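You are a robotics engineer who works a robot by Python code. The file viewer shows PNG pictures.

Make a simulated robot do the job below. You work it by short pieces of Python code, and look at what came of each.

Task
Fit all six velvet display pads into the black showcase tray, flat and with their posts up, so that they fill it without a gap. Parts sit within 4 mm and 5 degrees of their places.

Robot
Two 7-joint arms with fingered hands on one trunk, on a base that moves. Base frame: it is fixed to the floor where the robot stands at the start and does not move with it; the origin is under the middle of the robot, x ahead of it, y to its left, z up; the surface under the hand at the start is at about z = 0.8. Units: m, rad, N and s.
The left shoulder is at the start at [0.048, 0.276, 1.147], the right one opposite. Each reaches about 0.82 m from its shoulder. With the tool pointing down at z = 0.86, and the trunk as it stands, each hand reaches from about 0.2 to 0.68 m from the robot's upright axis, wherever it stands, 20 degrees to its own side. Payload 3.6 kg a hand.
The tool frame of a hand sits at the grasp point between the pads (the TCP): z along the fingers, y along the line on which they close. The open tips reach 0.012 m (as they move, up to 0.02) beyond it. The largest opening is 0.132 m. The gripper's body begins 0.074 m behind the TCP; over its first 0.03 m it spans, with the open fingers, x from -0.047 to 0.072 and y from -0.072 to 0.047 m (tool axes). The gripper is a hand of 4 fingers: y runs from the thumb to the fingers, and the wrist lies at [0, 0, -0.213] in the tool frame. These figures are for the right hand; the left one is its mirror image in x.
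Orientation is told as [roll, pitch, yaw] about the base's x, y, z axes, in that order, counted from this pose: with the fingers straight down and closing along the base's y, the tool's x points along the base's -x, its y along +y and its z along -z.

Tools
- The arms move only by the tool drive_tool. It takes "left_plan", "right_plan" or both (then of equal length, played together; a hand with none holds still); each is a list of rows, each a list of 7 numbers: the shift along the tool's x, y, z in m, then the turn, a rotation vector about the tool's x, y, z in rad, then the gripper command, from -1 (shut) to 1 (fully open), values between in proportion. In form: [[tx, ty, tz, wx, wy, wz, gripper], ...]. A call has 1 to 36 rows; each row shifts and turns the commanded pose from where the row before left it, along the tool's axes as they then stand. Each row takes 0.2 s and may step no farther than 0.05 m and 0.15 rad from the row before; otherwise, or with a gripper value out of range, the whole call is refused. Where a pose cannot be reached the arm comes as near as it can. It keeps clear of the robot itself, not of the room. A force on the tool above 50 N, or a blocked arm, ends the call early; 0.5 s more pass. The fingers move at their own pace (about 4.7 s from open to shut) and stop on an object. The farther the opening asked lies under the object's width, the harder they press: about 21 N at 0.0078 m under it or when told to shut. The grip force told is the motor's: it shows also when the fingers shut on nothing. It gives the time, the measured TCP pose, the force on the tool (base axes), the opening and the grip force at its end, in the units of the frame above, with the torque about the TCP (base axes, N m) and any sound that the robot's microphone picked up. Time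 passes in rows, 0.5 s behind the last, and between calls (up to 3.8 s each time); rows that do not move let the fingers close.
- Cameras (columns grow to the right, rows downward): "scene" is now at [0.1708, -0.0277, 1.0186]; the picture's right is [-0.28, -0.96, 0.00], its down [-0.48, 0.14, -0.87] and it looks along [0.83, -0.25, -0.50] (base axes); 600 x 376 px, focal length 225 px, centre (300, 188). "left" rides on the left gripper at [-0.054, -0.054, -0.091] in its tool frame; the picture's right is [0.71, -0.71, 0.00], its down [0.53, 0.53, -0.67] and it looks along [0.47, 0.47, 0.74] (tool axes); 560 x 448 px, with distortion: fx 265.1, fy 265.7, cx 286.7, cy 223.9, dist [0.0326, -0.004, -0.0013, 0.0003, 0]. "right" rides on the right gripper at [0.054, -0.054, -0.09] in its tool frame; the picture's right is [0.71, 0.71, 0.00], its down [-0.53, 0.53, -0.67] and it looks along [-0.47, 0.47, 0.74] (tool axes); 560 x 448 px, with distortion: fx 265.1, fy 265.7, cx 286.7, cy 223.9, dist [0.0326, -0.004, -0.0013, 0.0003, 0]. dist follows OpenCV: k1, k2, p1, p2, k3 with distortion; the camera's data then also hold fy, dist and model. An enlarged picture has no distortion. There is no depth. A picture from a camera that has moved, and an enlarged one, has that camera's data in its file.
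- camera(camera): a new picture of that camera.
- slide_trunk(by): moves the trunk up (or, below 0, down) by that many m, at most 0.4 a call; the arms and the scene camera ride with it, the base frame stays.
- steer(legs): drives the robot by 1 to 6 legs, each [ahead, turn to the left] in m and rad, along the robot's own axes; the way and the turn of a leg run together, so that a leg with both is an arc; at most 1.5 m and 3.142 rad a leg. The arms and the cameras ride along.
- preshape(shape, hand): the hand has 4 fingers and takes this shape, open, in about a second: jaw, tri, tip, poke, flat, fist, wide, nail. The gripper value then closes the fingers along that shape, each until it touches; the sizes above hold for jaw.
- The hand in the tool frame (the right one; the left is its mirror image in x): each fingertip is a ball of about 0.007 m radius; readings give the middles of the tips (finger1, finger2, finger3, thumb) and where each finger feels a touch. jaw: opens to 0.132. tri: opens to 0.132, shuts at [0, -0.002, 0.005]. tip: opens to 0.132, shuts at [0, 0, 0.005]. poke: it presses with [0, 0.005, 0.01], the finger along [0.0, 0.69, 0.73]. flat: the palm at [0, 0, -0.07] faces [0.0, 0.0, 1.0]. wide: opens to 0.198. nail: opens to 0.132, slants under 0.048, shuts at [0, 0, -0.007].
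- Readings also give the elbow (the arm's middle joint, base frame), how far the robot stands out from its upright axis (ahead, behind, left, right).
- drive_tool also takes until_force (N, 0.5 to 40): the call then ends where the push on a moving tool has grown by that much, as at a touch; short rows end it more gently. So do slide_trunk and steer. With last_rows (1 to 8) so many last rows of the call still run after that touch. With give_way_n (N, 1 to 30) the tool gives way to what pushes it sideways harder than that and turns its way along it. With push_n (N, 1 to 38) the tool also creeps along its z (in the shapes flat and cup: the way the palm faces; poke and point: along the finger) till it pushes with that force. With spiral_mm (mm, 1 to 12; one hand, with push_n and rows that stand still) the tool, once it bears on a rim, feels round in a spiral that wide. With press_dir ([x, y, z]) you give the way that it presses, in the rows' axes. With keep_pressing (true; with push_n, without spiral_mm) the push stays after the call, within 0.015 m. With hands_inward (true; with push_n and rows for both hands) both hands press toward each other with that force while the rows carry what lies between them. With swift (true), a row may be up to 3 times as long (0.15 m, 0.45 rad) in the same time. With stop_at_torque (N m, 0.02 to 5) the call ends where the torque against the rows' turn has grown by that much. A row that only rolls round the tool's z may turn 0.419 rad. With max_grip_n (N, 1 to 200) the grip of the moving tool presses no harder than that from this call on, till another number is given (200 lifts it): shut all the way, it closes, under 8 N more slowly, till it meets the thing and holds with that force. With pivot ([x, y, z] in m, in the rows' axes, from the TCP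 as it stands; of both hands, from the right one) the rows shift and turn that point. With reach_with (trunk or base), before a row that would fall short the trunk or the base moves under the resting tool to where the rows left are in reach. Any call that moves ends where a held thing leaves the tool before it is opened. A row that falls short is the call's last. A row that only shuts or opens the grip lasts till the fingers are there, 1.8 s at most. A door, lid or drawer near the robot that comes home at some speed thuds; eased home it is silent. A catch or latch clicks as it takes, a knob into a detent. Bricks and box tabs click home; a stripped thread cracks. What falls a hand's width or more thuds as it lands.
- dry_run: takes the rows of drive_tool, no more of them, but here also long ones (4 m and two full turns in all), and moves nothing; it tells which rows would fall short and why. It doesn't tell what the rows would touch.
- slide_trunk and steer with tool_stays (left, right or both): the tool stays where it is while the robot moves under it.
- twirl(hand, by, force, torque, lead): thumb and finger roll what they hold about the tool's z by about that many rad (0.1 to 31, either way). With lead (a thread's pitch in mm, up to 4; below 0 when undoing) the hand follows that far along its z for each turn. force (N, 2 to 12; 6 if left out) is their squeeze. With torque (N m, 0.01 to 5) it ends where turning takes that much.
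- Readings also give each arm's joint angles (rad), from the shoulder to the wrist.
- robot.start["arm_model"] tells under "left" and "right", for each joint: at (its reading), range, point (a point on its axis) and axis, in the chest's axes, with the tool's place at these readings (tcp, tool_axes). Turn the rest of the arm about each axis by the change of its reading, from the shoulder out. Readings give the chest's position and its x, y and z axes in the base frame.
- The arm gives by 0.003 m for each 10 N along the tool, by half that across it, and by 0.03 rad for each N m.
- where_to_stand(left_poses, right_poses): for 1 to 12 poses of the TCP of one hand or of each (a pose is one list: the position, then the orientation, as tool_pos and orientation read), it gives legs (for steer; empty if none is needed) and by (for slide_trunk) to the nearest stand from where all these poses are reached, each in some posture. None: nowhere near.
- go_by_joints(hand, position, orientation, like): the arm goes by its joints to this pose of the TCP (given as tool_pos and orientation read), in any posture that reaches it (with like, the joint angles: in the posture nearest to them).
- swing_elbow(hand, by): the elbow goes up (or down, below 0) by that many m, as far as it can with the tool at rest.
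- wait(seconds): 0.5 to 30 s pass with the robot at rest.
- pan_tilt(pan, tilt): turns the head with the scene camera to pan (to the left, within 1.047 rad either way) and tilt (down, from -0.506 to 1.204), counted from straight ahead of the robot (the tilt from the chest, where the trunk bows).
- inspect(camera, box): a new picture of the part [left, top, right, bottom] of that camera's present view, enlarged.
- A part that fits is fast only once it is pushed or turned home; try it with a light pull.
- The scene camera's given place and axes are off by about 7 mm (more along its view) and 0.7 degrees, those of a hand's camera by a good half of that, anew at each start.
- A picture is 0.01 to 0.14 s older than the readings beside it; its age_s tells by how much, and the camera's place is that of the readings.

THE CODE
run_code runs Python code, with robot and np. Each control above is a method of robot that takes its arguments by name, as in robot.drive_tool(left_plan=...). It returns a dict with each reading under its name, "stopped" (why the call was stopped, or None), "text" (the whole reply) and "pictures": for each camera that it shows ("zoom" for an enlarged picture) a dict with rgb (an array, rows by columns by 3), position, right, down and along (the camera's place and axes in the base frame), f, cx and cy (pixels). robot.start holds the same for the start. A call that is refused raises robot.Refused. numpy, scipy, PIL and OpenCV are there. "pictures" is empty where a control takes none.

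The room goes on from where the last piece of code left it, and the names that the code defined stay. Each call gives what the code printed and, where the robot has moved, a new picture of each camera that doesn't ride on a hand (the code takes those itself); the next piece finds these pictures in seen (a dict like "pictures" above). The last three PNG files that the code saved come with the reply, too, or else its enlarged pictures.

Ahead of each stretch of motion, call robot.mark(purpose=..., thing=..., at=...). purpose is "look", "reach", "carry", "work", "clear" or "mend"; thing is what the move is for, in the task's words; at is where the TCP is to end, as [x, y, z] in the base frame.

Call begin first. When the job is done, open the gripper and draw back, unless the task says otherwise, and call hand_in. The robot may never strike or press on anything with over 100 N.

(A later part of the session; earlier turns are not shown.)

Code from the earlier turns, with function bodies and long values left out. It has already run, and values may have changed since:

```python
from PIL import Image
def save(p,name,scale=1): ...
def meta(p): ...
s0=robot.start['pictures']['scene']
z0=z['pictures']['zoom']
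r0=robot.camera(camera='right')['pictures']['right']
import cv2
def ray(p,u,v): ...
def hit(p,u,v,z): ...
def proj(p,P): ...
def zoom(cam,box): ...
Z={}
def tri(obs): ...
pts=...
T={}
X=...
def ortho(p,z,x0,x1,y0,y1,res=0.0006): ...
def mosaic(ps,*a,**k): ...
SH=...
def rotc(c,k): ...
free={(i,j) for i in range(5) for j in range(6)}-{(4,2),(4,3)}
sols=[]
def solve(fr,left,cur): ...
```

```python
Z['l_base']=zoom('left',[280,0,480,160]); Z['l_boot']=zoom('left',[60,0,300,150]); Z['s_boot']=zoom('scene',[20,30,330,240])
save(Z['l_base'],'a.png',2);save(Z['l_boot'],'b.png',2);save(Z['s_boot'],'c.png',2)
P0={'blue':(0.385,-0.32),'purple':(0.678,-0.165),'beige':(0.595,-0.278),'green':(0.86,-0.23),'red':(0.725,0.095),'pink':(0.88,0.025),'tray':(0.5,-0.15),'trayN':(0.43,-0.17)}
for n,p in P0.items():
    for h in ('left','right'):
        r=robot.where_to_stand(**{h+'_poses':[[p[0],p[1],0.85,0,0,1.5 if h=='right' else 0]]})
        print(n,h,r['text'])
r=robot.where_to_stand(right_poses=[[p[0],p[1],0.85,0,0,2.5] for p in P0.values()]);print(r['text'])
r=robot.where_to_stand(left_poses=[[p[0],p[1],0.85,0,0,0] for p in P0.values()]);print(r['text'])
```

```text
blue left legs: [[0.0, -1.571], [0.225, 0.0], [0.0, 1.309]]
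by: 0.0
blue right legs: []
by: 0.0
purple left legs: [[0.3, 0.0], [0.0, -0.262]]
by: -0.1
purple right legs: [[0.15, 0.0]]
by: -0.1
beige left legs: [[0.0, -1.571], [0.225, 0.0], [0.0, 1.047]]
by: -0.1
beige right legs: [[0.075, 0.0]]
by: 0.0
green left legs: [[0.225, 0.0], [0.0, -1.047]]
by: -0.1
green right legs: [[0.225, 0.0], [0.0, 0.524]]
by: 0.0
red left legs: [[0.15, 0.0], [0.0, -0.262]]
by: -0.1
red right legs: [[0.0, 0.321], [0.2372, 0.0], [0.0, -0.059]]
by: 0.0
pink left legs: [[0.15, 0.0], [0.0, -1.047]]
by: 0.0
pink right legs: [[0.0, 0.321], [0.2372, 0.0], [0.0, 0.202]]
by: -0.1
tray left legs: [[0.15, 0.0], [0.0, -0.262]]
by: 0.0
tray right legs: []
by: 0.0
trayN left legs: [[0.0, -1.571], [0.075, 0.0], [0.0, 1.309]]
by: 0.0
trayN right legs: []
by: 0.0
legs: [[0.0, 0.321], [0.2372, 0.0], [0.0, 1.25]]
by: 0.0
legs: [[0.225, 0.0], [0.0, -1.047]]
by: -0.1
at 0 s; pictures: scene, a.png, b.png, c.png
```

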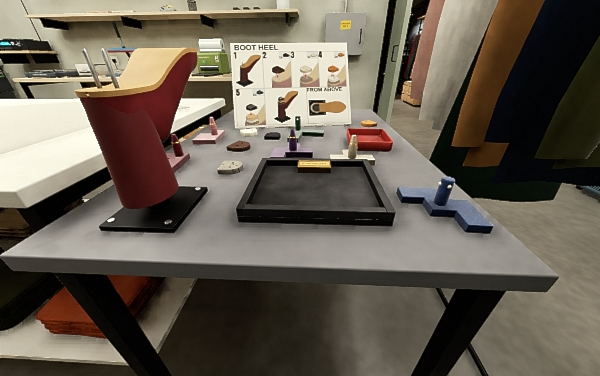

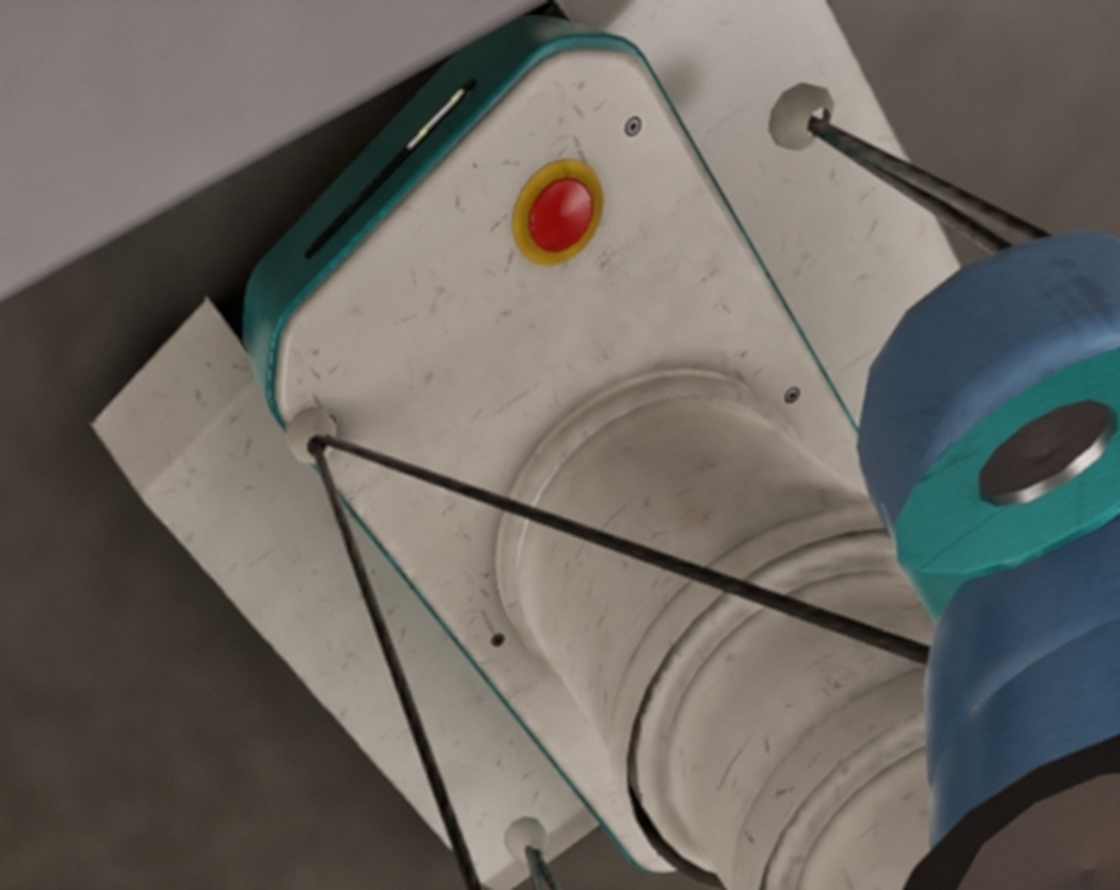

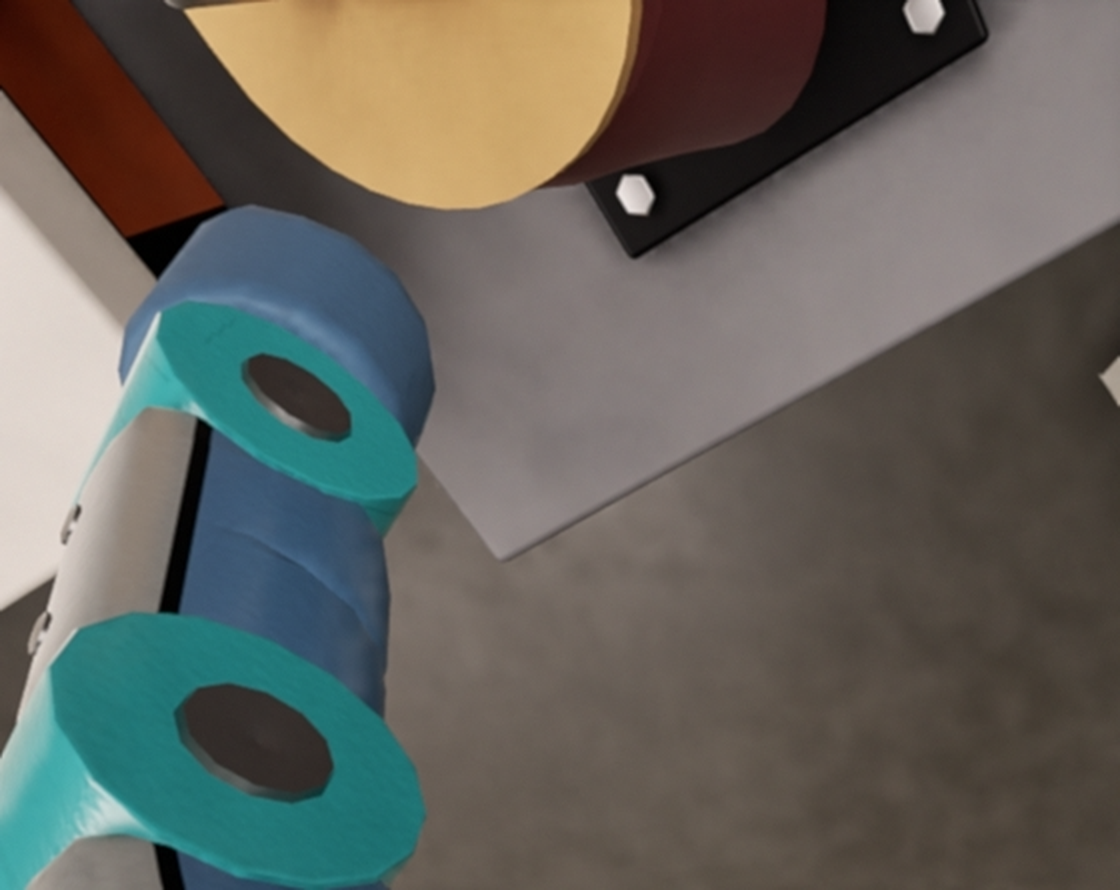

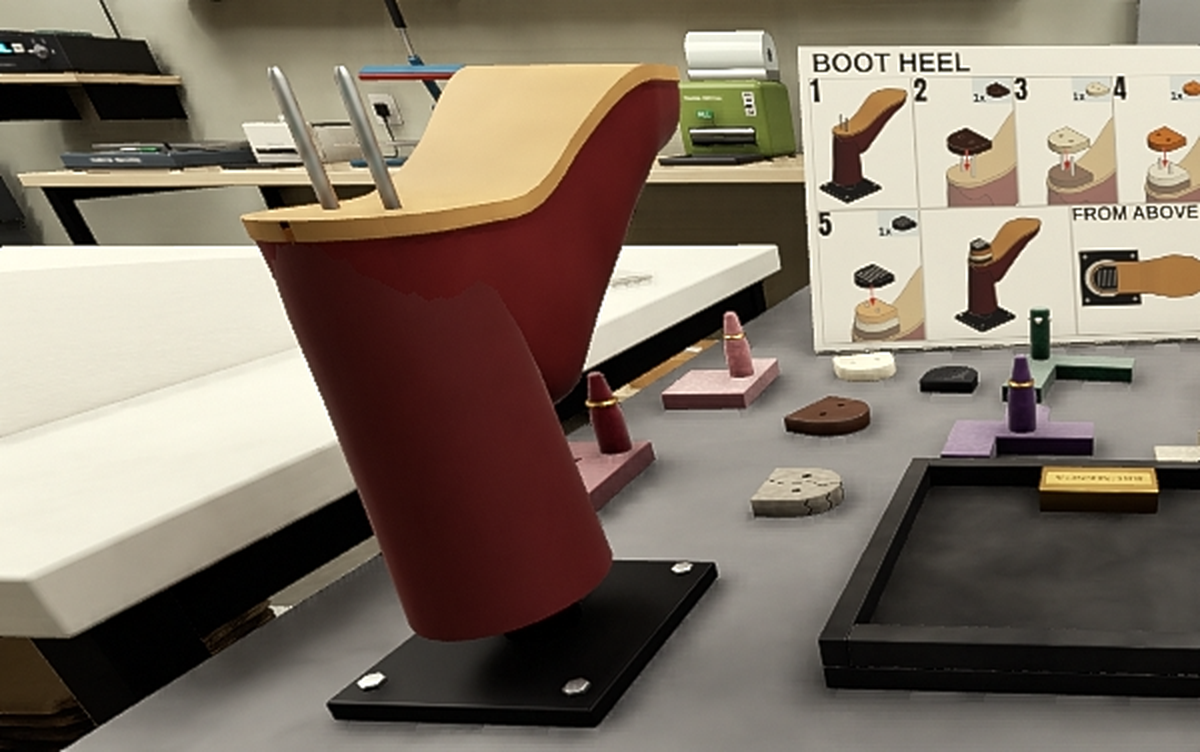

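```python
sb=Z['s_boot']
H=lambda p,u,v,z,s=2: hit(p,u/s,v/s,z)
print('plate',[H(sb,*uv,0.818) for uv in [(328,703),(597,708),(716,562)]])
print('bolts scene',[H(sb,*uv,0.822) for uv in [(371,680),(576,686),(682,567)]])
print('bolts right',[H(r0,*uv,0.822) for uv in [(773,423),(676,455),(700,507)]])
print('bolts left',[H(Z['l_boot'],*uv,0.822) for uv in [(635,194),(923,14)]])
print('tri bolt NR',tri([(sb,576/2,686/2),(r0,773/2,423/2),(Z['l_boot'],923/2,14/2)]))
print('tri bolt NL',tri([(sb,371/2,680/2),(Z['l_boot'],635/2,194/2)]))
print('tri table corner',tri([(s0,0,255),(Z['l_boot'],503/2,560/2)]))
print('table',[hit(s0,*uv,0.81) for uv in [(0,255),(557,275),(300,265),(371,109)]],[H(Z['l_boot'],*uv,0.81) for uv in [(503,560),(1119,225)]],[H(r0,*uv,0.81) for uv in [(770,0),(852,480)]])
for uv in [(678,68),(640,65),(465,66),(530,195),(243,215),(330,207),(392,207),(275,68),(340,68),(680,110),(640,190),(585,375)]:
    d=ray(sb,uv[0]/2,uv[1]/2);print(uv,[sb['position']+d*(x-sb['position'][0])/d[0] for x in (0.5,0.6,0.7,0.75)])
Z['r_boot']=zoom('right',[270,190,450,345]);save(Z['r_boot'],'a.png',2)
Z['l_all']=zoom('left',[200,0,560,330]);save(Z['l_all'],'b.png',2)
Z['s_under']=zoom('scene',[0,200,600,376]);save(Z['s_under'],'c.png',2)
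```

```text
plate [array([0.4808, 0.169 , 0.818 ]), array([0.4482, 0.0693, 0.818 ]), array([0.5542, 0.0323, 0.818 ])]
bolts scene [array([0.4862, 0.1553, 0.822 ]), array([0.4593, 0.0775, 0.822 ]), array([0.546 , 0.0467, 0.822 ])]
bolts right [array([0.4659, 0.0736, 0.822 ]), array([0.5526, 0.0427, 0.822 ]), array([0.5809, 0.1203, 0.822 ])]
bolts left [array([0.5018, 0.1563, 0.822 ]), array([0.4731, 0.0779, 0.822 ])]
tri bolt NR (array([0.4704, 0.0803, 0.8144]), [0.0012835122120118288, 0.0026914523240057784, 0.003400456054160081])
tri bolt NL (array([0.5019, 0.1615, 0.8123]), [0.0025615780252109654, 0.002561578025210978])
tri table corner (array([0.4793, 0.2802, 0.7987]), [0.002902819415233492, 0.0029028194152334683])
table [array([0.4637, 0.2682, 0.81  ]), array([ 0.2504, -0.3493,  0.81  ]), array([ 0.3448, -0.0793,  0.81  ]), array([ 1.1375, -0.6649,  0.81  ])] [array([0.4801, 0.2709, 0.81  ]), array([0.4083, 0.0748, 0.81  ])] [array([ 0.3119, -0.1839,  0.81  ]), array([0.4521, 0.2091, 0.81  ])]
(678, 68) [array([0.5   , 0.0002, 1.0278]), array([0.6   , 0.0087, 1.0305]), array([0.7   , 0.0172, 1.0333]), array([0.75  , 0.0214, 1.0347])]
(640, 65) [array([0.5   , 0.0114, 1.0285]), array([0.6   , 0.0233, 1.0315]), array([0.7   , 0.0352, 1.0345]), array([0.75  , 0.0412, 1.036 ])]
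(465, 66) [array([0.5   , 0.0612, 1.0277]), array([0.6   , 0.0882, 1.0305]), array([0.7   , 0.1152, 1.0333]), array([0.75  , 0.1287, 1.0347])]
(530, 195) [array([0.5   , 0.0538, 0.9915]), array([0.6   , 0.0785, 0.9832]), array([0.7   , 0.1033, 0.975 ]), array([0.75  , 0.1157, 0.9708])]
(243, 215) [array([0.5   , 0.1343, 0.9879]), array([0.6   , 0.1834, 0.9786]), array([0.7   , 0.2326, 0.9693]), array([0.75  , 0.2572, 0.9646])]
(330, 207) [array([0.5   , 0.1108, 0.9895]), array([0.6   , 0.1529, 0.9806]), array([0.7   , 0.195 , 0.9718]), array([0.75  , 0.216 , 0.9674])]
(392, 207) [array([0.5   , 0.0941, 0.989 ]), array([0.6   , 0.1311, 0.98  ]), array([0.7   , 0.1681, 0.971 ]), array([0.75  , 0.1866, 0.9665])]
(275, 68) [array([0.5   , 0.1103, 1.0268]), array([0.6   , 0.1523, 1.0293]), array([0.7   , 0.1942, 1.0318]), array([0.75  , 0.2152, 1.033 ])]
(340, 68) [array([0.5   , 0.0941, 1.0269]), array([0.6   , 0.1311, 1.0295]), array([0.7   , 0.1681, 1.032 ]), array([0.75  , 0.1866, 1.0333])]
(680, 110) [array([0.5   , 0.0021, 1.0159]), array([0.6   , 0.0112, 1.015 ]), array([0.7   , 0.0203, 1.0142]), array([0.75  , 0.0248, 1.0138])]
(640, 190) [array([0.5   , 0.02  , 0.9921]), array([0.6   , 0.0344, 0.9841]), array([0.7   , 0.0489, 0.976 ]), array([0.75  , 0.0561, 0.972 ])]
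(585, 375) [array([0.5   , 0.0531, 0.9307]), array([0.6   , 0.0776, 0.9041]), array([0.7   , 0.1022, 0.8774]), array([0.75  , 0.1144, 0.864 ])]
at 0 s; pictures: a.png, b.png, c.png
```

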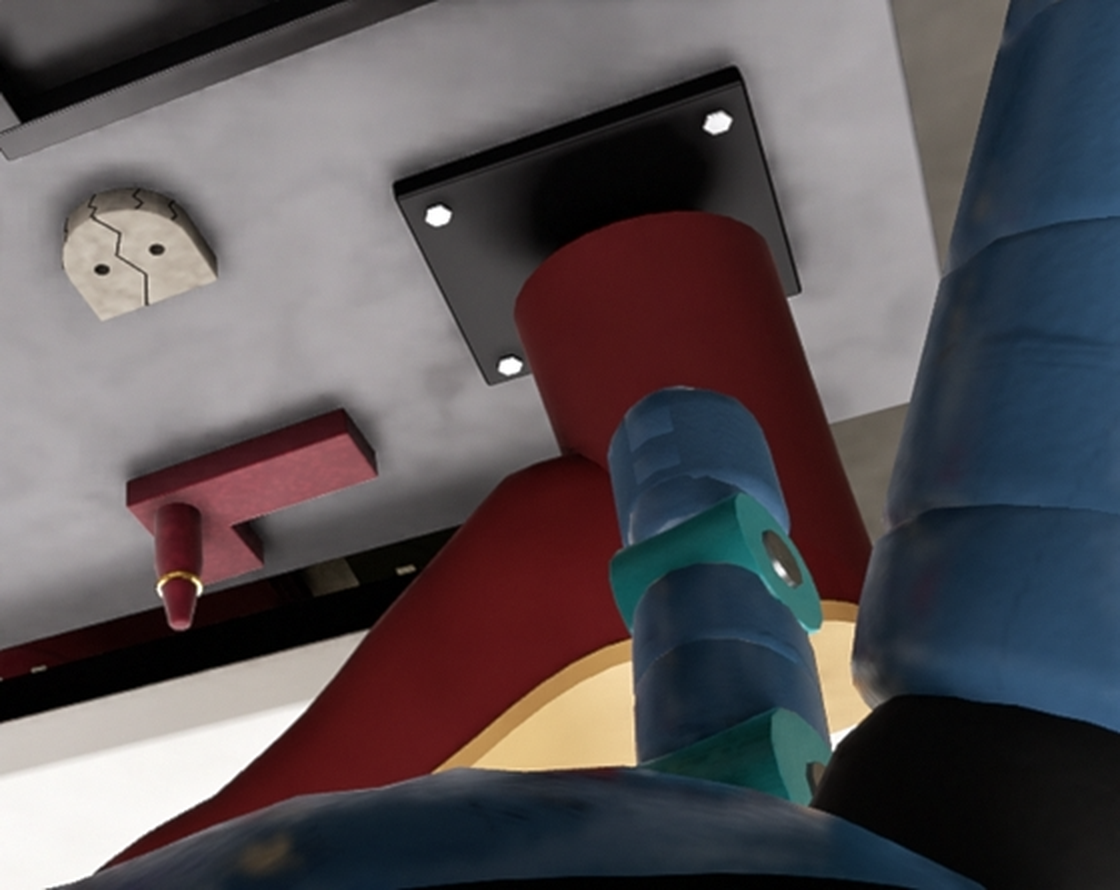

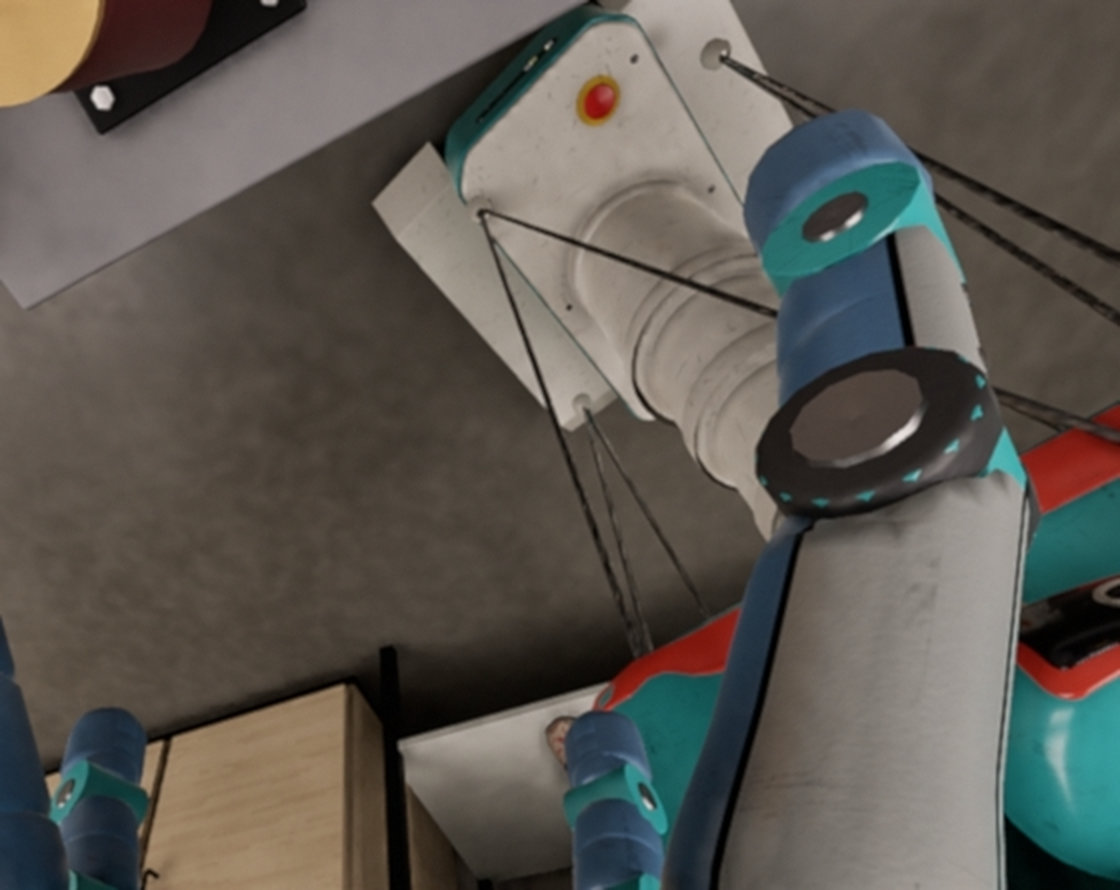

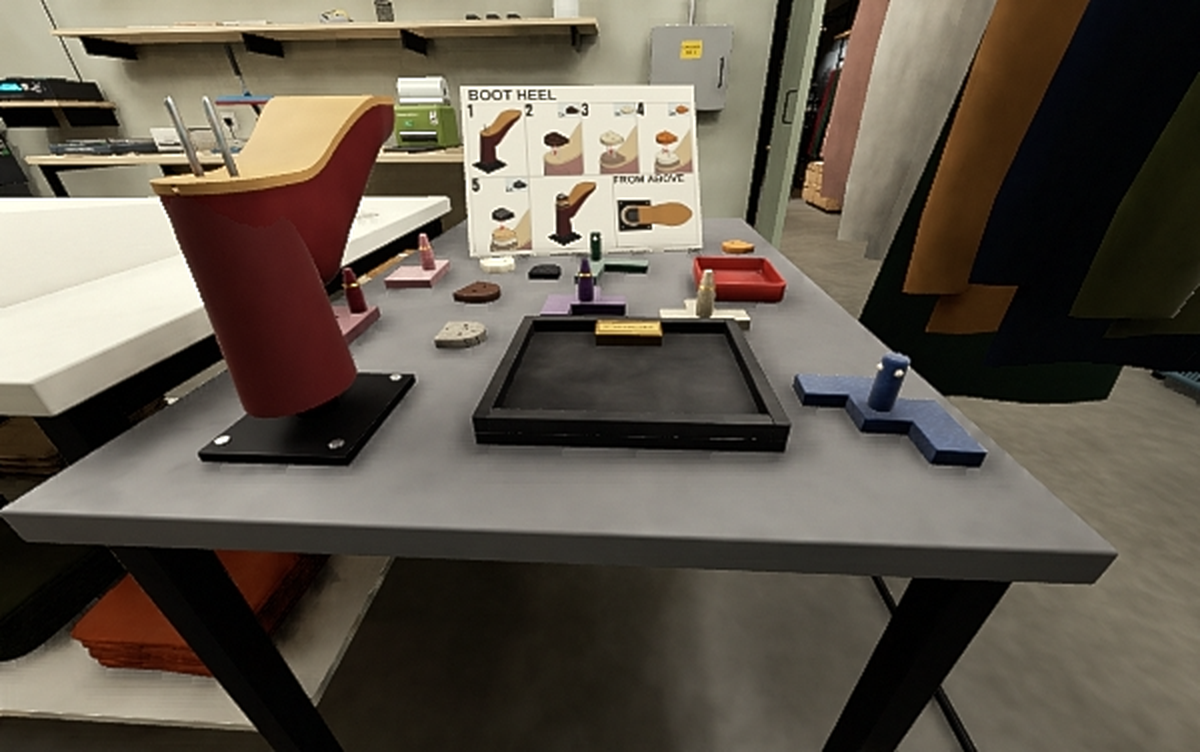

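```python
from scipy.optimize import least_squares
from scipy.spatial.transform import Rotation as Rot
def outline(cells):
    E={}
    cs=set(cells)
    for a,b in cells:
        if (a,b-1) not in cs: E[(a-.5,b-.5)]=(a+.5,b-.5)
        if (a+1,b) not in cs: E[(a+.5,b-.5)]=(a+.5,b+.5)
        if (a,b+1) not in cs: E[(a+.5,b+.5)]=(a-.5,b+.5)
        if (a-1,b) not in cs: E[(a-.5,b+.5)]=(a-.5,b-.5)
    s=min(E);L=[s]
    while E[L[-1]]!=s:L.append(E[L[-1]])
    L=np.array(L);V=[];N=[]
    for i in range(len(L)):
        d0=L[i]-L[i-1];d1=L[(i+1)%len(L)]-L[i]
        if abs(d0@d1)<.5:
            V.append(L[i]);N.append(np.array([-d0[1],d0[0]])+np.array([-d1[1],d1[0]]))
    return np.array(V),np.array(N)   # CCW vertices, inward offsets
OUT={n:outline(SH[n]) for n in SH}
def Rz(a): return np.array([[np.cos(a),-np.sin(a),0],[np.sin(a),np.cos(a),0],[0,0,1]])
def camR(p):
    M=np.stack([p['right'],p['down'],p['along']],1);U,_,Vt=np.linalg.svd(M);return U@Vt
def corr(p,d):
    R=camR(p);q=dict(p);q['position']=p['position']+R@d[:3];R2=R@Rot.from_rotvec(d[3:6]).as_matrix()
    q['right'],q['down'],q['along']=R2[:,0],R2[:,1],R2[:,2];return q
CL=[]
def add(n,img,top,bot=()):
    for v,uv in top: CL.append((n,img,v,1,uv))
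    for v,uv in bot: CL.append((n,img,v,0,uv))
add('blue','s_blue',[((1.5,1.5),(132,221)),((1.5,-.5),(520,238)),((.5,-1.5),(829,352)),((-1.5,-1.5),(1087,614)),((-1.5,-.5),(836,599)),((-.5,-.5),(716,454)),((-.5,.5),(476,443)),((.5,.5),(396,323)),((.5,1.5),(180,314))],[((1.5,1.5),(113,286)),((.5,1.5),(163,381)),((-.5,.5),(453,514)),((-1.5,-.5),(803,675)),((-1.5,-1.5),(1048,689))])
add('purple','s_far',[((.5,1.5),(125,427)),((-1.5,1.5),(82,521)),((-1.5,.5),(218,524)),((-.5,.5),(235,471)),((-.5,-1.5),(508,474)),((.5,-1.5),(509,431)),((1.5,-.5),(385,387))],[((-.5,-1.5),(507,524))])
add('purple','r_far',[((.5,-1.5),(121,137)),((-.5,-1.5),(207,97)),((-.5,.5),(337,258)),((-1.5,.5),(425,224)),((-1.5,1.5),(475,292)),((.5,1.5),(311,356)),((1.5,.5),(168,320)),((1.5,-.5),(107,254)),((.5,-.5),(188,220))])
add('green','s_far',[((.5,-2.5),(623,251)),((-.5,-2.5),(616,279)),((-.5,-.5),(402,268)),((-2.5,-.5),(361,335)),((-2.5,.5),(253,329))],[((-.5,-2.5),(614,320)),((-2.5,-.5),(362,377)),((-2.5,.5),(255,373))])
add('beige','s_far',[((.5,1.5),(677,499)),((.5,-1.5),(1100,499)),((-.5,-1.5),(1134,552)),((1.5,.5),(801,450)),((.5,.5),(819,498))],[((-.5,-1.5),(1127,604))])
add('beige','r_beige',[((-.5,1.5),(807,722)),((.5,1.5),(613,827)),((.5,.5),(428,611))])
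add('pink','s_left',[((-1.5,1.5),(420,351)),((-1.5,-.5),(651,349)),((1.5,-.5),(745,254)),((.5,1.5),(503,285))],[((-1.5,1.5),(430,394)),((-1.5,-.5),(658,391)),((1.5,-.5),(751,291))])
add('pink','r_pink',[((-1.5,-.5),(565,364)),((-1.5,1.5),(752,525)),((.5,1.5),(499,613))],[((-1.5,-.5),(573,313)),((-1.5,1.5),(756,473))])
add('red','r_red',[((.5,-.5),(299,471)),((-2.5,-.5),(774,310)),((-2.5,.5),(842,404)),((-.5,.5),(523,511)),((-.5,1.5),(595,598))],[((.5,-.5),(300,416)),((-2.5,-.5),(768,257))])
add('red','s_left',[((.5,-.5),(390,484)),((-.5,.5),(198,532))],[((.5,-.5),(404,535))])
def lsq(P,free,fun,**kw):
    sh=[(k,np.size(P[k])) for k in free]
    x0=np.concatenate([np.atleast_1d(P[k]).astype(float) for k in free])
    def un(x):
        Q=dict(P);i=0
        for k,n in sh:
            Q[k]=x[i:i+n].copy() if np.ndim(P[k]) else float(x[i]);i+=n
        return Q
    r=least_squares(lambda x:fun(un(x)),x0,x_scale=0.001,**kw)
    try: sd=un(np.sqrt(np.diag(np.linalg.inv(r.jac.T@r.jac))))
    except Exception: sd=None
    return un(r.x),sd,r
P={'c':.033,'g':.001,'h':.012,'zt':.81,'cl':.001,'w':.012,'hf':.01,'hw':.012,'tray':np.array([.503,-.153,-.344]),'scene':np.zeros(6),'right':np.zeros(6)}
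for n in SH:P[n]=np.array([*P0[n],-.33])
def f0(P):
    r=[];C={k:corr(Z[k],P['scene' if k[0]=='s' else 'right']) for k in Z}
    for n,img,v,t,uv in CL:
        V,N=OUT[n];i=np.argmin(np.abs(V-v).sum(1));assert np.abs(V[i]-v).sum()<1e-6,(n,v)
        X=Rz(P[n][2])@np.r_[V[i]*P['c']+N[i]*P['g'],t*P['h']]+np.r_[P[n][:2],P['zt']]
        r+=list(proj(C[img],X)-(np.array(uv)+.5)/2)
    def tp(k,z):
        e=P['cl']+(P['w'] if k[0]=='o' else 0)
        return Rz(P['tray'][2])@np.array([(2.5*P['c']+e)*(1 if k[1]=='F' else -1),(3*P['c']+e)*(1 if k[2]=='L' else -1),z])+np.r_[P['tray'][:2],P['zt']]
    for k,(a,b) in pts.items():
        if k[0]=='p':continue
        X=tp(k,P['hf']+P['hw']);r+=list(proj(C['s_tray'],X)-(np.array(a)+.5)/2)+list(proj(C['r_tray'],X)-(np.array(b)+.5)/2)
    for k,z,a in [('oNL',0,(88,590)),('oNR',0,(1117,618)),('oNL',P['hf'],(81,548)),('oNR',P['hf'],(1126,576))]:
        r+=list(proj(C['s_tray'],tp(k,z))-(np.array(a)+.5)/2)
    r=list(np.array(r)/0.7)+list(P['scene']/[.004,.004,.006,.008,.008,.008])+list(P['right']/[.002,.002,.003,.004,.004,.004])
    return np.array(r)
P,sd,r=lsq(P,list(P),f0,loss='soft_l1')
for k in P:print(k,np.round(P[k],4),np.round(sd[k],4))
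print(np.sqrt(np.mean(r.fun**2)),np.abs(r.fun).max())
```

```text
c 0.033 0.0006
g 0.0009 0.0001
h 0.0128 0.0002
zt 0.8069 0.0064
cl 0.0005 0.0002
w 0.0113 0.0003
hf 0.0113 0.0004
hw 0.0129 0.0004
tray [ 0.502  -0.1531 -0.3403] [0.0033 0.0027 0.0041]
scene [ 0.003   0.0028  0.0058  0.0049 -0.0055  0.0068] [0.0035 0.0047 0.0036 0.0009 0.0036 0.0021]
right [ 0.0004  0.0009 -0.0005  0.0041  0.0005  0.0018] [0.002  0.0022 0.0029 0.0016 0.003  0.0033]
blue [ 0.388  -0.3156 -0.3973] [0.0025 0.0027 0.0045]
purple [ 0.6852 -0.1634 -0.3455] [0.006  0.0029 0.0051]
green [ 0.8517 -0.2238 -0.468 ] [0.0088 0.0031 0.0066]
beige [ 0.5979 -0.2783 -0.3066] [0.0047 0.0026 0.0059]
pink [ 0.8827  0.0272 -0.2688] [0.0094 0.0056 0.0049]
red [ 0.7297  0.1011 -0.289 ] [0.0068 0.0065 0.0056]
0.7887387467911309 2.192572848774392
at 0 s; pictures: none, as the robot has not moved
```

```python
Z['r_base']=zoom('right',[370,0,560,150]);save(Z['r_base'],'a.png',2)
lb=Z['l_base']
print('foot LF',tri([(lb,315/2,440/2),(r0,850/2,80/2)]))
print('corner LF',tri([(lb,93/2,427/2),(r0,808/2,149/2)]))
for z in (0.15,0.2,0.25):
    print(z,[H(lb,*uv,z) for uv in [(93,427),(207,298),(145,497),(480,885),(828,0),(812,120),(527,840)]])
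print('body',[H(lb,*uv,0.3) for uv in [(280,370),(600,50),(500,560),(690,370),(570,420)]])
sc=corr(s0,P['scene'])
U=np.array([np.cos(-.335),np.sin(-.335),0]);Vv=np.array([-U[1],U[0],0])
c1=hit(sc,0,255,P['zt']);c2=hit(sc,558,276,P['zt']);print('corners',c1,c2,c1@U,c2@U,c1@Vv,c2@Vv)
for uv in [(110,548),(212,550),(340,750),(265,750),(910,580),(1010,582),(822,750),(890,750)]:
    d=ray(sc,uv[0]/2,uv[1]/2)
    print(uv,[np.r_[(X:=sc['position']+d*(u-sc['position']@U)/(d@U))@U,X@Vv,X[2]] for u in (0.39,0.42,0.45)])
im=np.asarray(s0['rgb']).astype(float);Image.fromarray((255*(im/255)**0.45).astype(np.uint8)).resize((1200,752),Image.LANCZOS).save('b.png')
Z['l_chest']=zoom('left',[290,170,560,400]);save(Z['l_chest'],'c.png',2)
```

```text
foot LF (array([0.1874, 0.0983, 0.269 ]), [0.0003754693275947481, 0.0003754693275946906])
corner LF (array([0.2525, 0.2047, 0.1132]), [0.0010671606867567007, 0.001067160686756742])
0.15 [array([0.2585, 0.1996, 0.15  ]), array([0.2607, 0.1026, 0.15  ]), array([0.2047, 0.2041, 0.15  ]), array([-0.1857,  0.2092,  0.15  ]), array([ 0.1283, -0.2255,  0.15  ]), array([ 0.0849, -0.195 ,  0.15  ]), array([-0.1791,  0.1625,  0.15  ])]
0.2 [array([0.2681, 0.1923, 0.2   ]), array([0.2702, 0.0999, 0.2   ]), array([0.2168, 0.1966, 0.2   ]), array([-0.1552,  0.2014,  0.2   ]), array([ 0.144 , -0.2127,  0.2   ]), array([ 0.1027, -0.1837,  0.2   ]), array([-0.1488,  0.157 ,  0.2   ])]
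0.25 [array([0.2776, 0.185 , 0.25  ]), array([0.2797, 0.0972, 0.25  ]), array([0.2289, 0.1891, 0.25  ]), array([-0.1246,  0.1937,  0.25  ]), array([ 0.1598, -0.1999,  0.25  ]), array([ 0.1204, -0.1723,  0.25  ]), array([-0.1186,  0.1514,  0.25  ])]
body [array([0.2367, 0.0886, 0.3   ]), array([ 0.2343, -0.1027,  0.3   ]), array([0.072 , 0.0603, 0.3   ]), array([ 0.0826, -0.0653,  0.3   ]), array([ 0.1068, -0.0073,  0.3   ])]
corners [0.4703 0.269  0.8069] [ 0.2522 -0.3452  0.8069] 0.35571347181010504 0.3516993953911206 0.40862767233594377 -0.24307618584979984
(110, 548) [array([0.39  , 0.4175, 0.73  ]), array([0.42  , 0.4718, 0.6906]), array([0.45  , 0.5261, 0.6512])]
(212, 550) [array([0.39  , 0.3348, 0.7319]), array([0.42  , 0.3776, 0.6928]), array([0.45  , 0.4203, 0.6537])]
(340, 750) [array([0.39  , 0.3365, 0.3979]), array([0.42  , 0.3795, 0.3124]), array([0.45  , 0.4225, 0.2268])]
(265, 750) [array([0.39  , 0.4286, 0.3868]), array([0.42  , 0.4844, 0.2997]), array([0.45  , 0.5402, 0.2126])]
(910, 580) [array([ 0.39  , -0.181 ,  0.7266]), array([ 0.42  , -0.2099,  0.6868]), array([ 0.45  , -0.2389,  0.6469])]
(1010, 582) [array([ 0.39  , -0.2487,  0.7284]), array([ 0.42  , -0.287 ,  0.6888]), array([ 0.45  , -0.3254,  0.6491])]
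(822, 750) [array([ 0.39  , -0.1814,  0.4605]), array([ 0.42  , -0.2104,  0.3836]), array([ 0.45  , -0.2394,  0.3068])]
(890, 750) [array([ 0.39  , -0.2456,  0.4682]), array([ 0.42  , -0.2835,  0.3925]), array([ 0.45  , -0.3214,  0.3167])]
at 0 s; pictures: a.png, b.png, c.png
```

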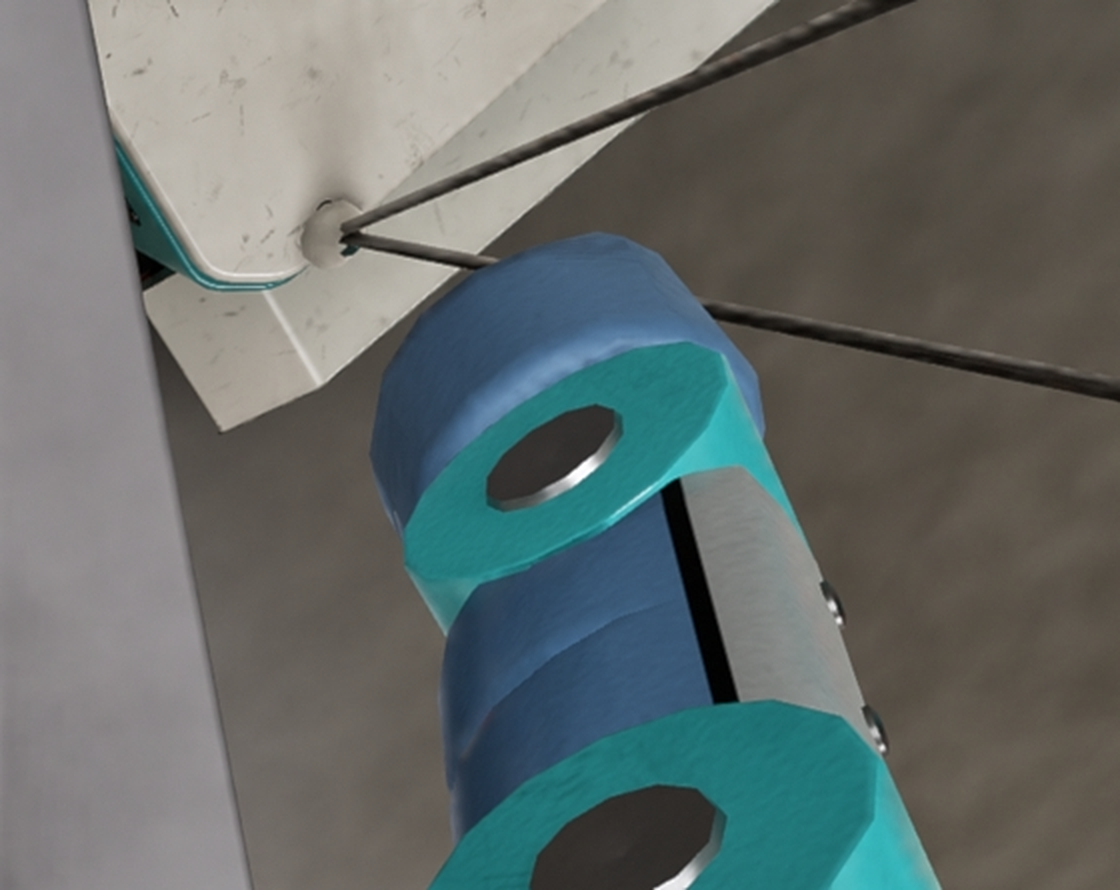

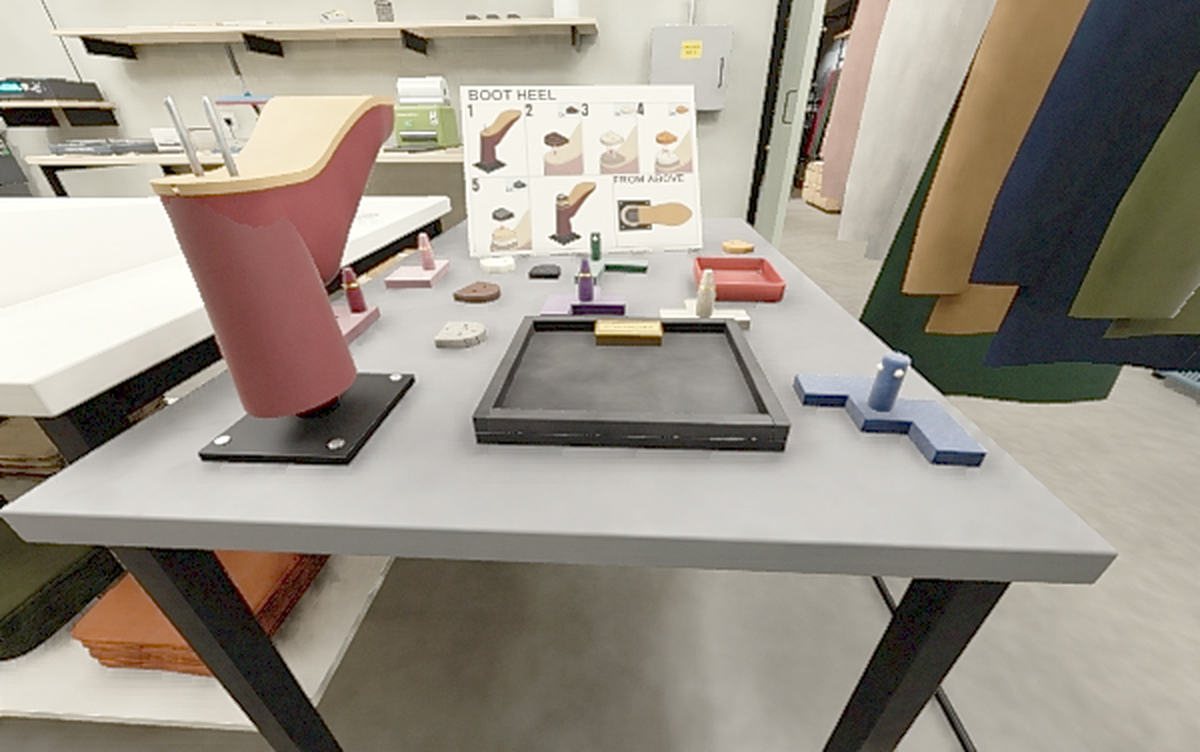

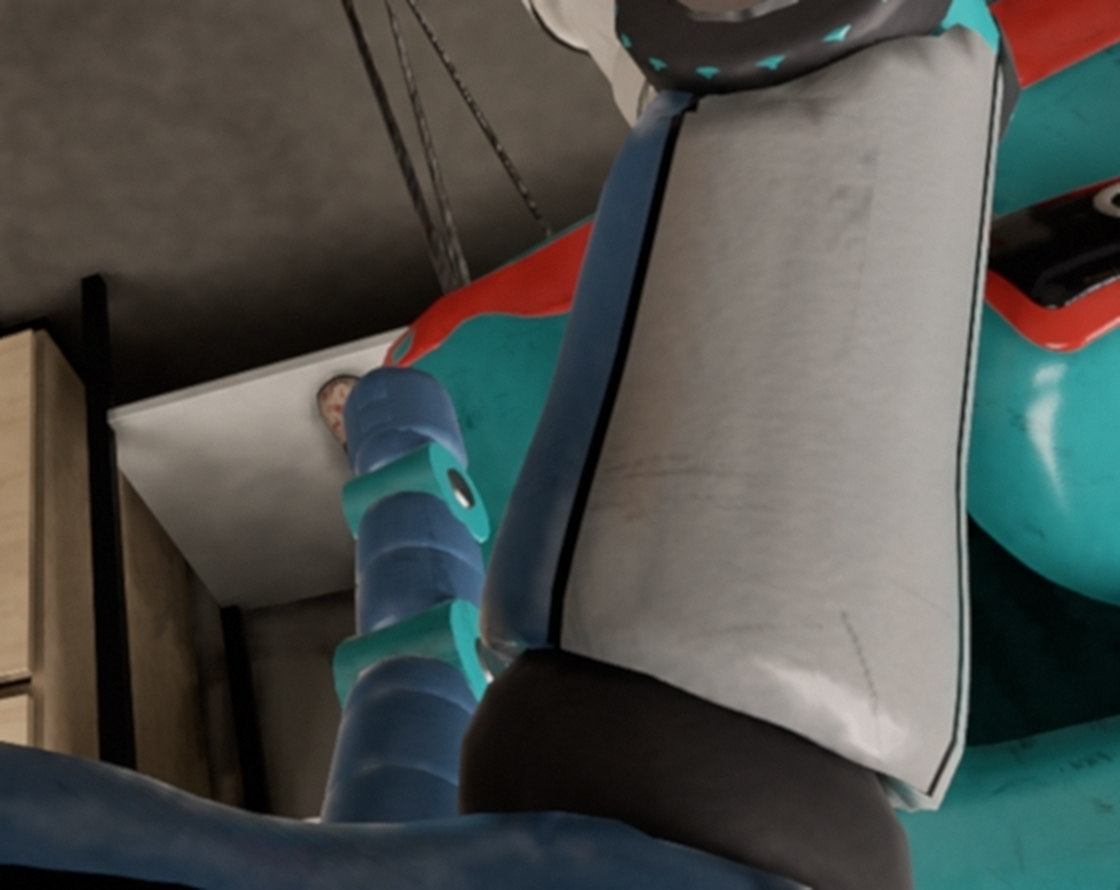

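```python
from scipy.interpolate import PchipInterpolator, CubicSpline
D0=np.diag([-1.,1,-1])
def Rof(o): return Rot.from_euler('xyz',o).as_matrix()@D0
def oof(R): return Rot.from_matrix(R@D0).as_euler('xyz')
ST=dict(robot.start); LOG=[]
def upd(r):
    global ST
    ST={**ST,**r};LOG.append({k:v for k,v in r.items() if k!='pictures'});return r
def cur(): return np.array(ST['right_tool_pos'],float),Rof(ST['right_orientation'])
def G(w): return float(np.clip(2*w/0.132-1,-1,1))
def rows_from(poses,gs,start=None):
    p,R=start or cur();rows=[]
    for (q,S),g in zip(poses,np.broadcast_to(gs,(len(poses),))):
        rows.append([*map(float,R.T@(q-p)),*map(float,Rot.from_matrix(R.T@S).as_rotvec()),float(g)]);p,R=q,S
    return rows
def split(R,near=0):   # R = lean * Rz(psi) * D0
    up=-R[:,2];ax=np.cross([0,0,1],up);s=np.linalg.norm(ax);lv=ax/s*np.arcsin(s) if s>1e-9 else np.zeros(3)
    M=Rot.from_rotvec(-lv).as_matrix()@R@D0;psi=np.arctan2(M[1,0],M[0,0]);psi+=2*np.pi*np.round((near-psi)/(2*np.pi))
    return psi,lv[:2]
def join(psi,lv=(0,0)): return Rot.from_rotvec([lv[0],lv[1],0]).as_matrix()@Rz(psi)@D0
def path(W,v=0.036,w=0.13,rnd=0.03,ramp=3,nmin=3):
    """W rows: x,y,z,psi,leanx,leany. Rounded polyline with eased speed -> poses per 0.2 s"""
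    W=np.array(W,float);sc=np.array([1,1,1,v/w,v/w,v/w])
    ln=lambda d:np.maximum(np.linalg.norm(d[...,:3],axis=-1),np.linalg.norm(d[...,3:],axis=-1)*v/w)
    pts=[W[0]]
    for i in range(1,len(W)-1):
        a,b,c=W[i-1],W[i],W[i+1];r=np.broadcast_to(rnd,(len(W)-2,))[i-1]
        fa=min(r/ln(a-b),.5);fc=min(r/ln(c-b),.5);A=b+(a-b)*fa;C=b+(c-b)*fc
        pts+=[(1-t)**2*A+2*t*(1-t)*b+t*t*C for t in np.linspace(0,1,15)]
    pts.append(W[-1]);pts=np.array(pts);s=np.r_[0,np.cumsum(ln(np.diff(pts,axis=0))+1e-12)]
    n=nmin
    while True:
        k=np.arange(n)+.5;e=np.minimum(np.minimum(k,n-k)/ramp,1);e=np.sin(e*np.pi/2)**2*.85+.15*e
        if e.sum()*v>=s[-1]:break
        n+=1
    ss=np.cumsum(e)/e.sum()*s[-1];Q=np.stack([np.interp(ss,s,pts[:,j]) for j in range(6)],1)
    return [(q[:3],join(q[3],q[4:])) for q in Q]
PSI=0.
def here():
    p,R=cur();psi,lv=split(R,PSI);return np.r_[p,psi,lv]
def show(r):
    print({k.replace('right_',''):v for k,v in r.items() if k.startswith('right_') or k in('stopped','clock','chest position','robot x, y, heading') or 'sound' in k})
# posts
def hgt(p,u,v,xy):
    d=ray(p,u/2,v/2);t=(np.array(xy)-p['position'][:2])@d[:2]/(d[:2]@d[:2]);return p['position']+t*d
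top=P['zt']+P['h']
for n,img,L in [('blue','s_blue',[(630,137),(486,365),(620,380),(549,186),(695,195)]),('purple','s_far',[(305,246),(307,320),(308,365),(271,447),(350,447)]),('beige','s_far',[(925,306),(916,386),(912,432),(858,520),(945,522)]),('green','s_far',[(358,112),(333,248),(387,248)]),('red','s_left',[(234,298),(256,372),(268,420),(249,505),(340,500)])]:
    c=corr(Z[img],P['scene']);X=[hgt(c,*uv,P[n][:2]) for uv in L];print(n,[np.round((x-np.r_[P[n][:2],top])*1000,1) for x in X])
tray=P['tray'];SOL=sols[0]
def target(n,P):
    k,o=SOL[n];t=P['tray'];return np.r_[t[:2]+(Rz(t[2])@[(o[0]-2)*P['c'],(o[1]-2.5)*P['c'],0])[:2],t[2]+k*np.pi/2]
for n in SH:print(n,target(n,P))
def dry(W):
    poses=[]
    for w in W: poses.append((np.array(w[:3]),join(w[3],w[4:6] if len(w)>4 else (0,0))))
    return robot.dry_run(right_plan=rows_from(poses,0))
r=dry([[*P['blue'][:2],.905,0],[*P['blue'][:2],.84,0],[*target('blue',P)[:2],.9,1.63],[*target('blue',P)[:2],.85,1.63],[*P['beige'][:2],.92,1.27],[*P['beige'][:2],.84,1.27],[*target('beige',P)[:2],.85,2.8]]);print(r)
```

```text
blue [array([ 0.5,  0.4, 43.5]), array([6.6, 5.2, 1.6]), array([-7. , -5. ,  5.5]), array([ 6.4,  5.1, 33.2]), array([-7.5, -5.4, 37.3])]
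purple [array([ 0.1,  0.5, 50.7]), array([ 0.1,  0.5, 32.9]), array([ 0.1,  0.5, 21.8]), array([2.3, 9.9, 1.2]), array([-2.5, -9. ,  0.8])]
beige [array([ 0.1,  0.1, 50.4]), array([ 0.1,  0.1, 32.5]), array([-0.1, -0.1, 22. ]), array([4.7, 8.4, 0.4]), array([-5. , -8.2,  1.6])]
green [array([ 0.1,  0.5, 43.7]), array([2.3, 8.6, 2.1]), array([-2.3, -7.7,  1.9])]
red [array([-0. ,  0.2, 49.9]), array([-0. ,  0.1, 32.8]), array([-0.1,  0.5, 21.5]), array([-2.3,  9.1,  2.6]), array([ 2. , -9.2, -0. ])]
blue [ 0.5166 -0.2108  1.2305]
purple [ 0.5497 -0.1175  4.3721]
green [ 0.4453 -0.1155  2.8013]
beige [ 0.4745 -0.231   1.2305]
pink [ 0.4232 -0.1778  4.3721]
red [ 0.4984 -0.0643  2.8013]
{'stopped': None, 'text': 'every row is in reach\nright fingertips at the last pose, as now bent (base frame): [[0.541, -0.255, 0.847], [0.449, -0.298, 0.847], [0.406, -0.206, 0.847], [0.498, -0.162, 0.847]]', 'every row is in reach': '', 'right fingertips at the last pose, as now bent (base frame)': [[0.541, -0.255, 0.847], [0.449, -0.298, 0.847], [0.406, -0.206, 0.847], [0.498, -0.162, 0.847]], 'pictures': {}}
at 0 s; pictures: scene
```

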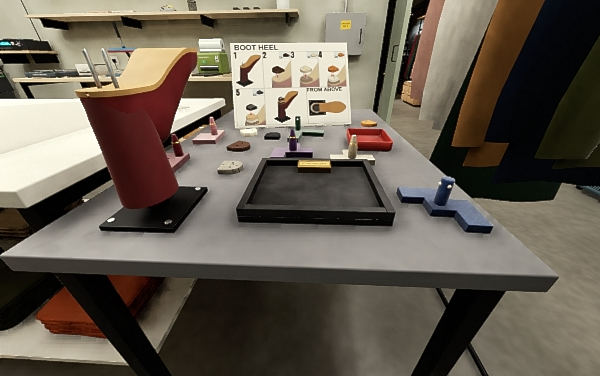

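```python
def go(W,g,opts={},**kw):
    global PSI,CMD
    W=[np.r_[w,np.zeros(6-len(w))] for w in W]
    poses=path([here()]+W,**kw);rows=rows_from(poses,g(len(poses)) if callable(g) else g)
    r=upd(robot.drive_tool(right_plan=rows,**opts));PSI=W[-1][3];CMD=W[-1]
    print(len(rows),'rows; err',np.round((here()-W[-1])*1000,1));show(r);return r
robot.mark(purpose='reach',thing='blue velvet display pad',at=[*map(float,P['blue'][:2]),0.841])
r=go([[*P['blue'][:2],.96,0],[*P['blue'][:2],.90,0]],G(.045),rnd=.05,nmin=13)
print(r['text']);print(r['pictures'].keys())
r1=robot.camera(camera='right')['pictures']['right'];save(r1,'a.png',2);print(meta(r1))
s1=zoom('scene',[350,40,600,250]);save(s1,'b.png',2)
```

```text
13 rows; err [-2.1  0.1  1.2 -1.  -1.   0. ]
{'stopped': None, 'clock': 3.5, 'tool_pos': [0.3859, -0.3155, 0.9012], 'orientation': [-0.001, 0.0, -0.001], 'contact_force': [0.3, -0.2, 0.6], 'wrist_torque': [0.01, -0.01, -0.01], 'finger_gap': 0.0437, 'finger_force': 0.1, 'shape': 'jaw', 'fingertips': [[0.0288, 0.0, 0.0051], [0.0003, 0.0288, 0.0045], [-0.0289, 0.0, 0.0047], [0.0002, -0.0293, 0.0048]], 'joint angles': [1.169, 1.368, -1.15, 2.136, -1.573, 1.45, 2.595], 'elbow': [0.2083, -0.5449, 1.1524], 'robot x, y, heading': [-0.0029, -0.0005, 0.001], 'chest position': [0.0097, -0.0011, 1.1238]}
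clock: 3.5
left_tool_pos: [0.4078, 0.0994, 1.1172]
left_orientation: [0.0, 0.001, 0.0]
left_contact_force: [-0.1, -0.1, -0.8]
left_wrist_torque: [-0.04, -0.03, -0.03]
left_finger_gap: 0.1319
left_finger_force: 0.1
left_shape: jaw
left_fingertips: [[-0.073, -0.0003, 0.0054], [-0.0002, 0.0723, 0.005], [0.0728, -0.0003, 0.0045], [0.0007, -0.0733, 0.0051]]
left_joint angles: [1.761, 0.749, -0.995, 1.7, -1.253, 1.883, -0.159]
left_elbow: [0.3341, 0.3639, 1.2344]
right_tool_pos: [0.3859, -0.3155, 0.9012]
right_orientation: [-0.001, 0.0, -0.001]
right_contact_force: [0.3, -0.2, 0.6]
right_wrist_torque: [0.01, -0.01, -0.01]
right_finger_gap: 0.0437
right_finger_force: 0.1
right_shape: jaw
right_fingertips: [[0.0288, 0.0, 0.0051], [0.0003, 0.0288, 0.0045], [-0.0289, 0.0, 0.0047], [0.0002, -0.0293, 0.0048]]
right_joint angles: [1.169, 1.368, -1.15, 2.136, -1.573, 1.45, 2.595]
right_elbow: [0.2083, -0.5449, 1.1524]
right joints allow a turn about the tool's z of: [0.349, -5.585]
trunk travel left (down, up): [-0.401, 0.275]
robot x, y, heading: [-0.0029, -0.0005, 0.001]
stands out: [0.488, 0.254, 0.428, 0.613]
chest position: [0.0097, -0.0011, 1.1238]
chest axes: [[0.9992, 0.0, -0.0388], [0.0, 1.0, 0.0], [0.0388, 0.0, 0.9992]]
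head pan, tilt: [-0.288, 0.524]
dict_keys([])
{'position': array([ 0.3343, -0.3688,  0.9922]), 'right': array([-0.706 ,  0.7083,  0.001 ]), 'down': array([0.5277, 0.525 , 0.6677]), 'along': array([ 0.4724,  0.4719, -0.7444]), 'f': 265.1, 'cx': 286.7, 'cy': 223.9, 'fy': 265.7, 'dist': array([ 0.0326, -0.004 , -0.0013,  0.0003,  0.    ]), 'model': 'radial', 'age_s': 0.027}
at 4 s; pictures: scene, a.png, b.png
```

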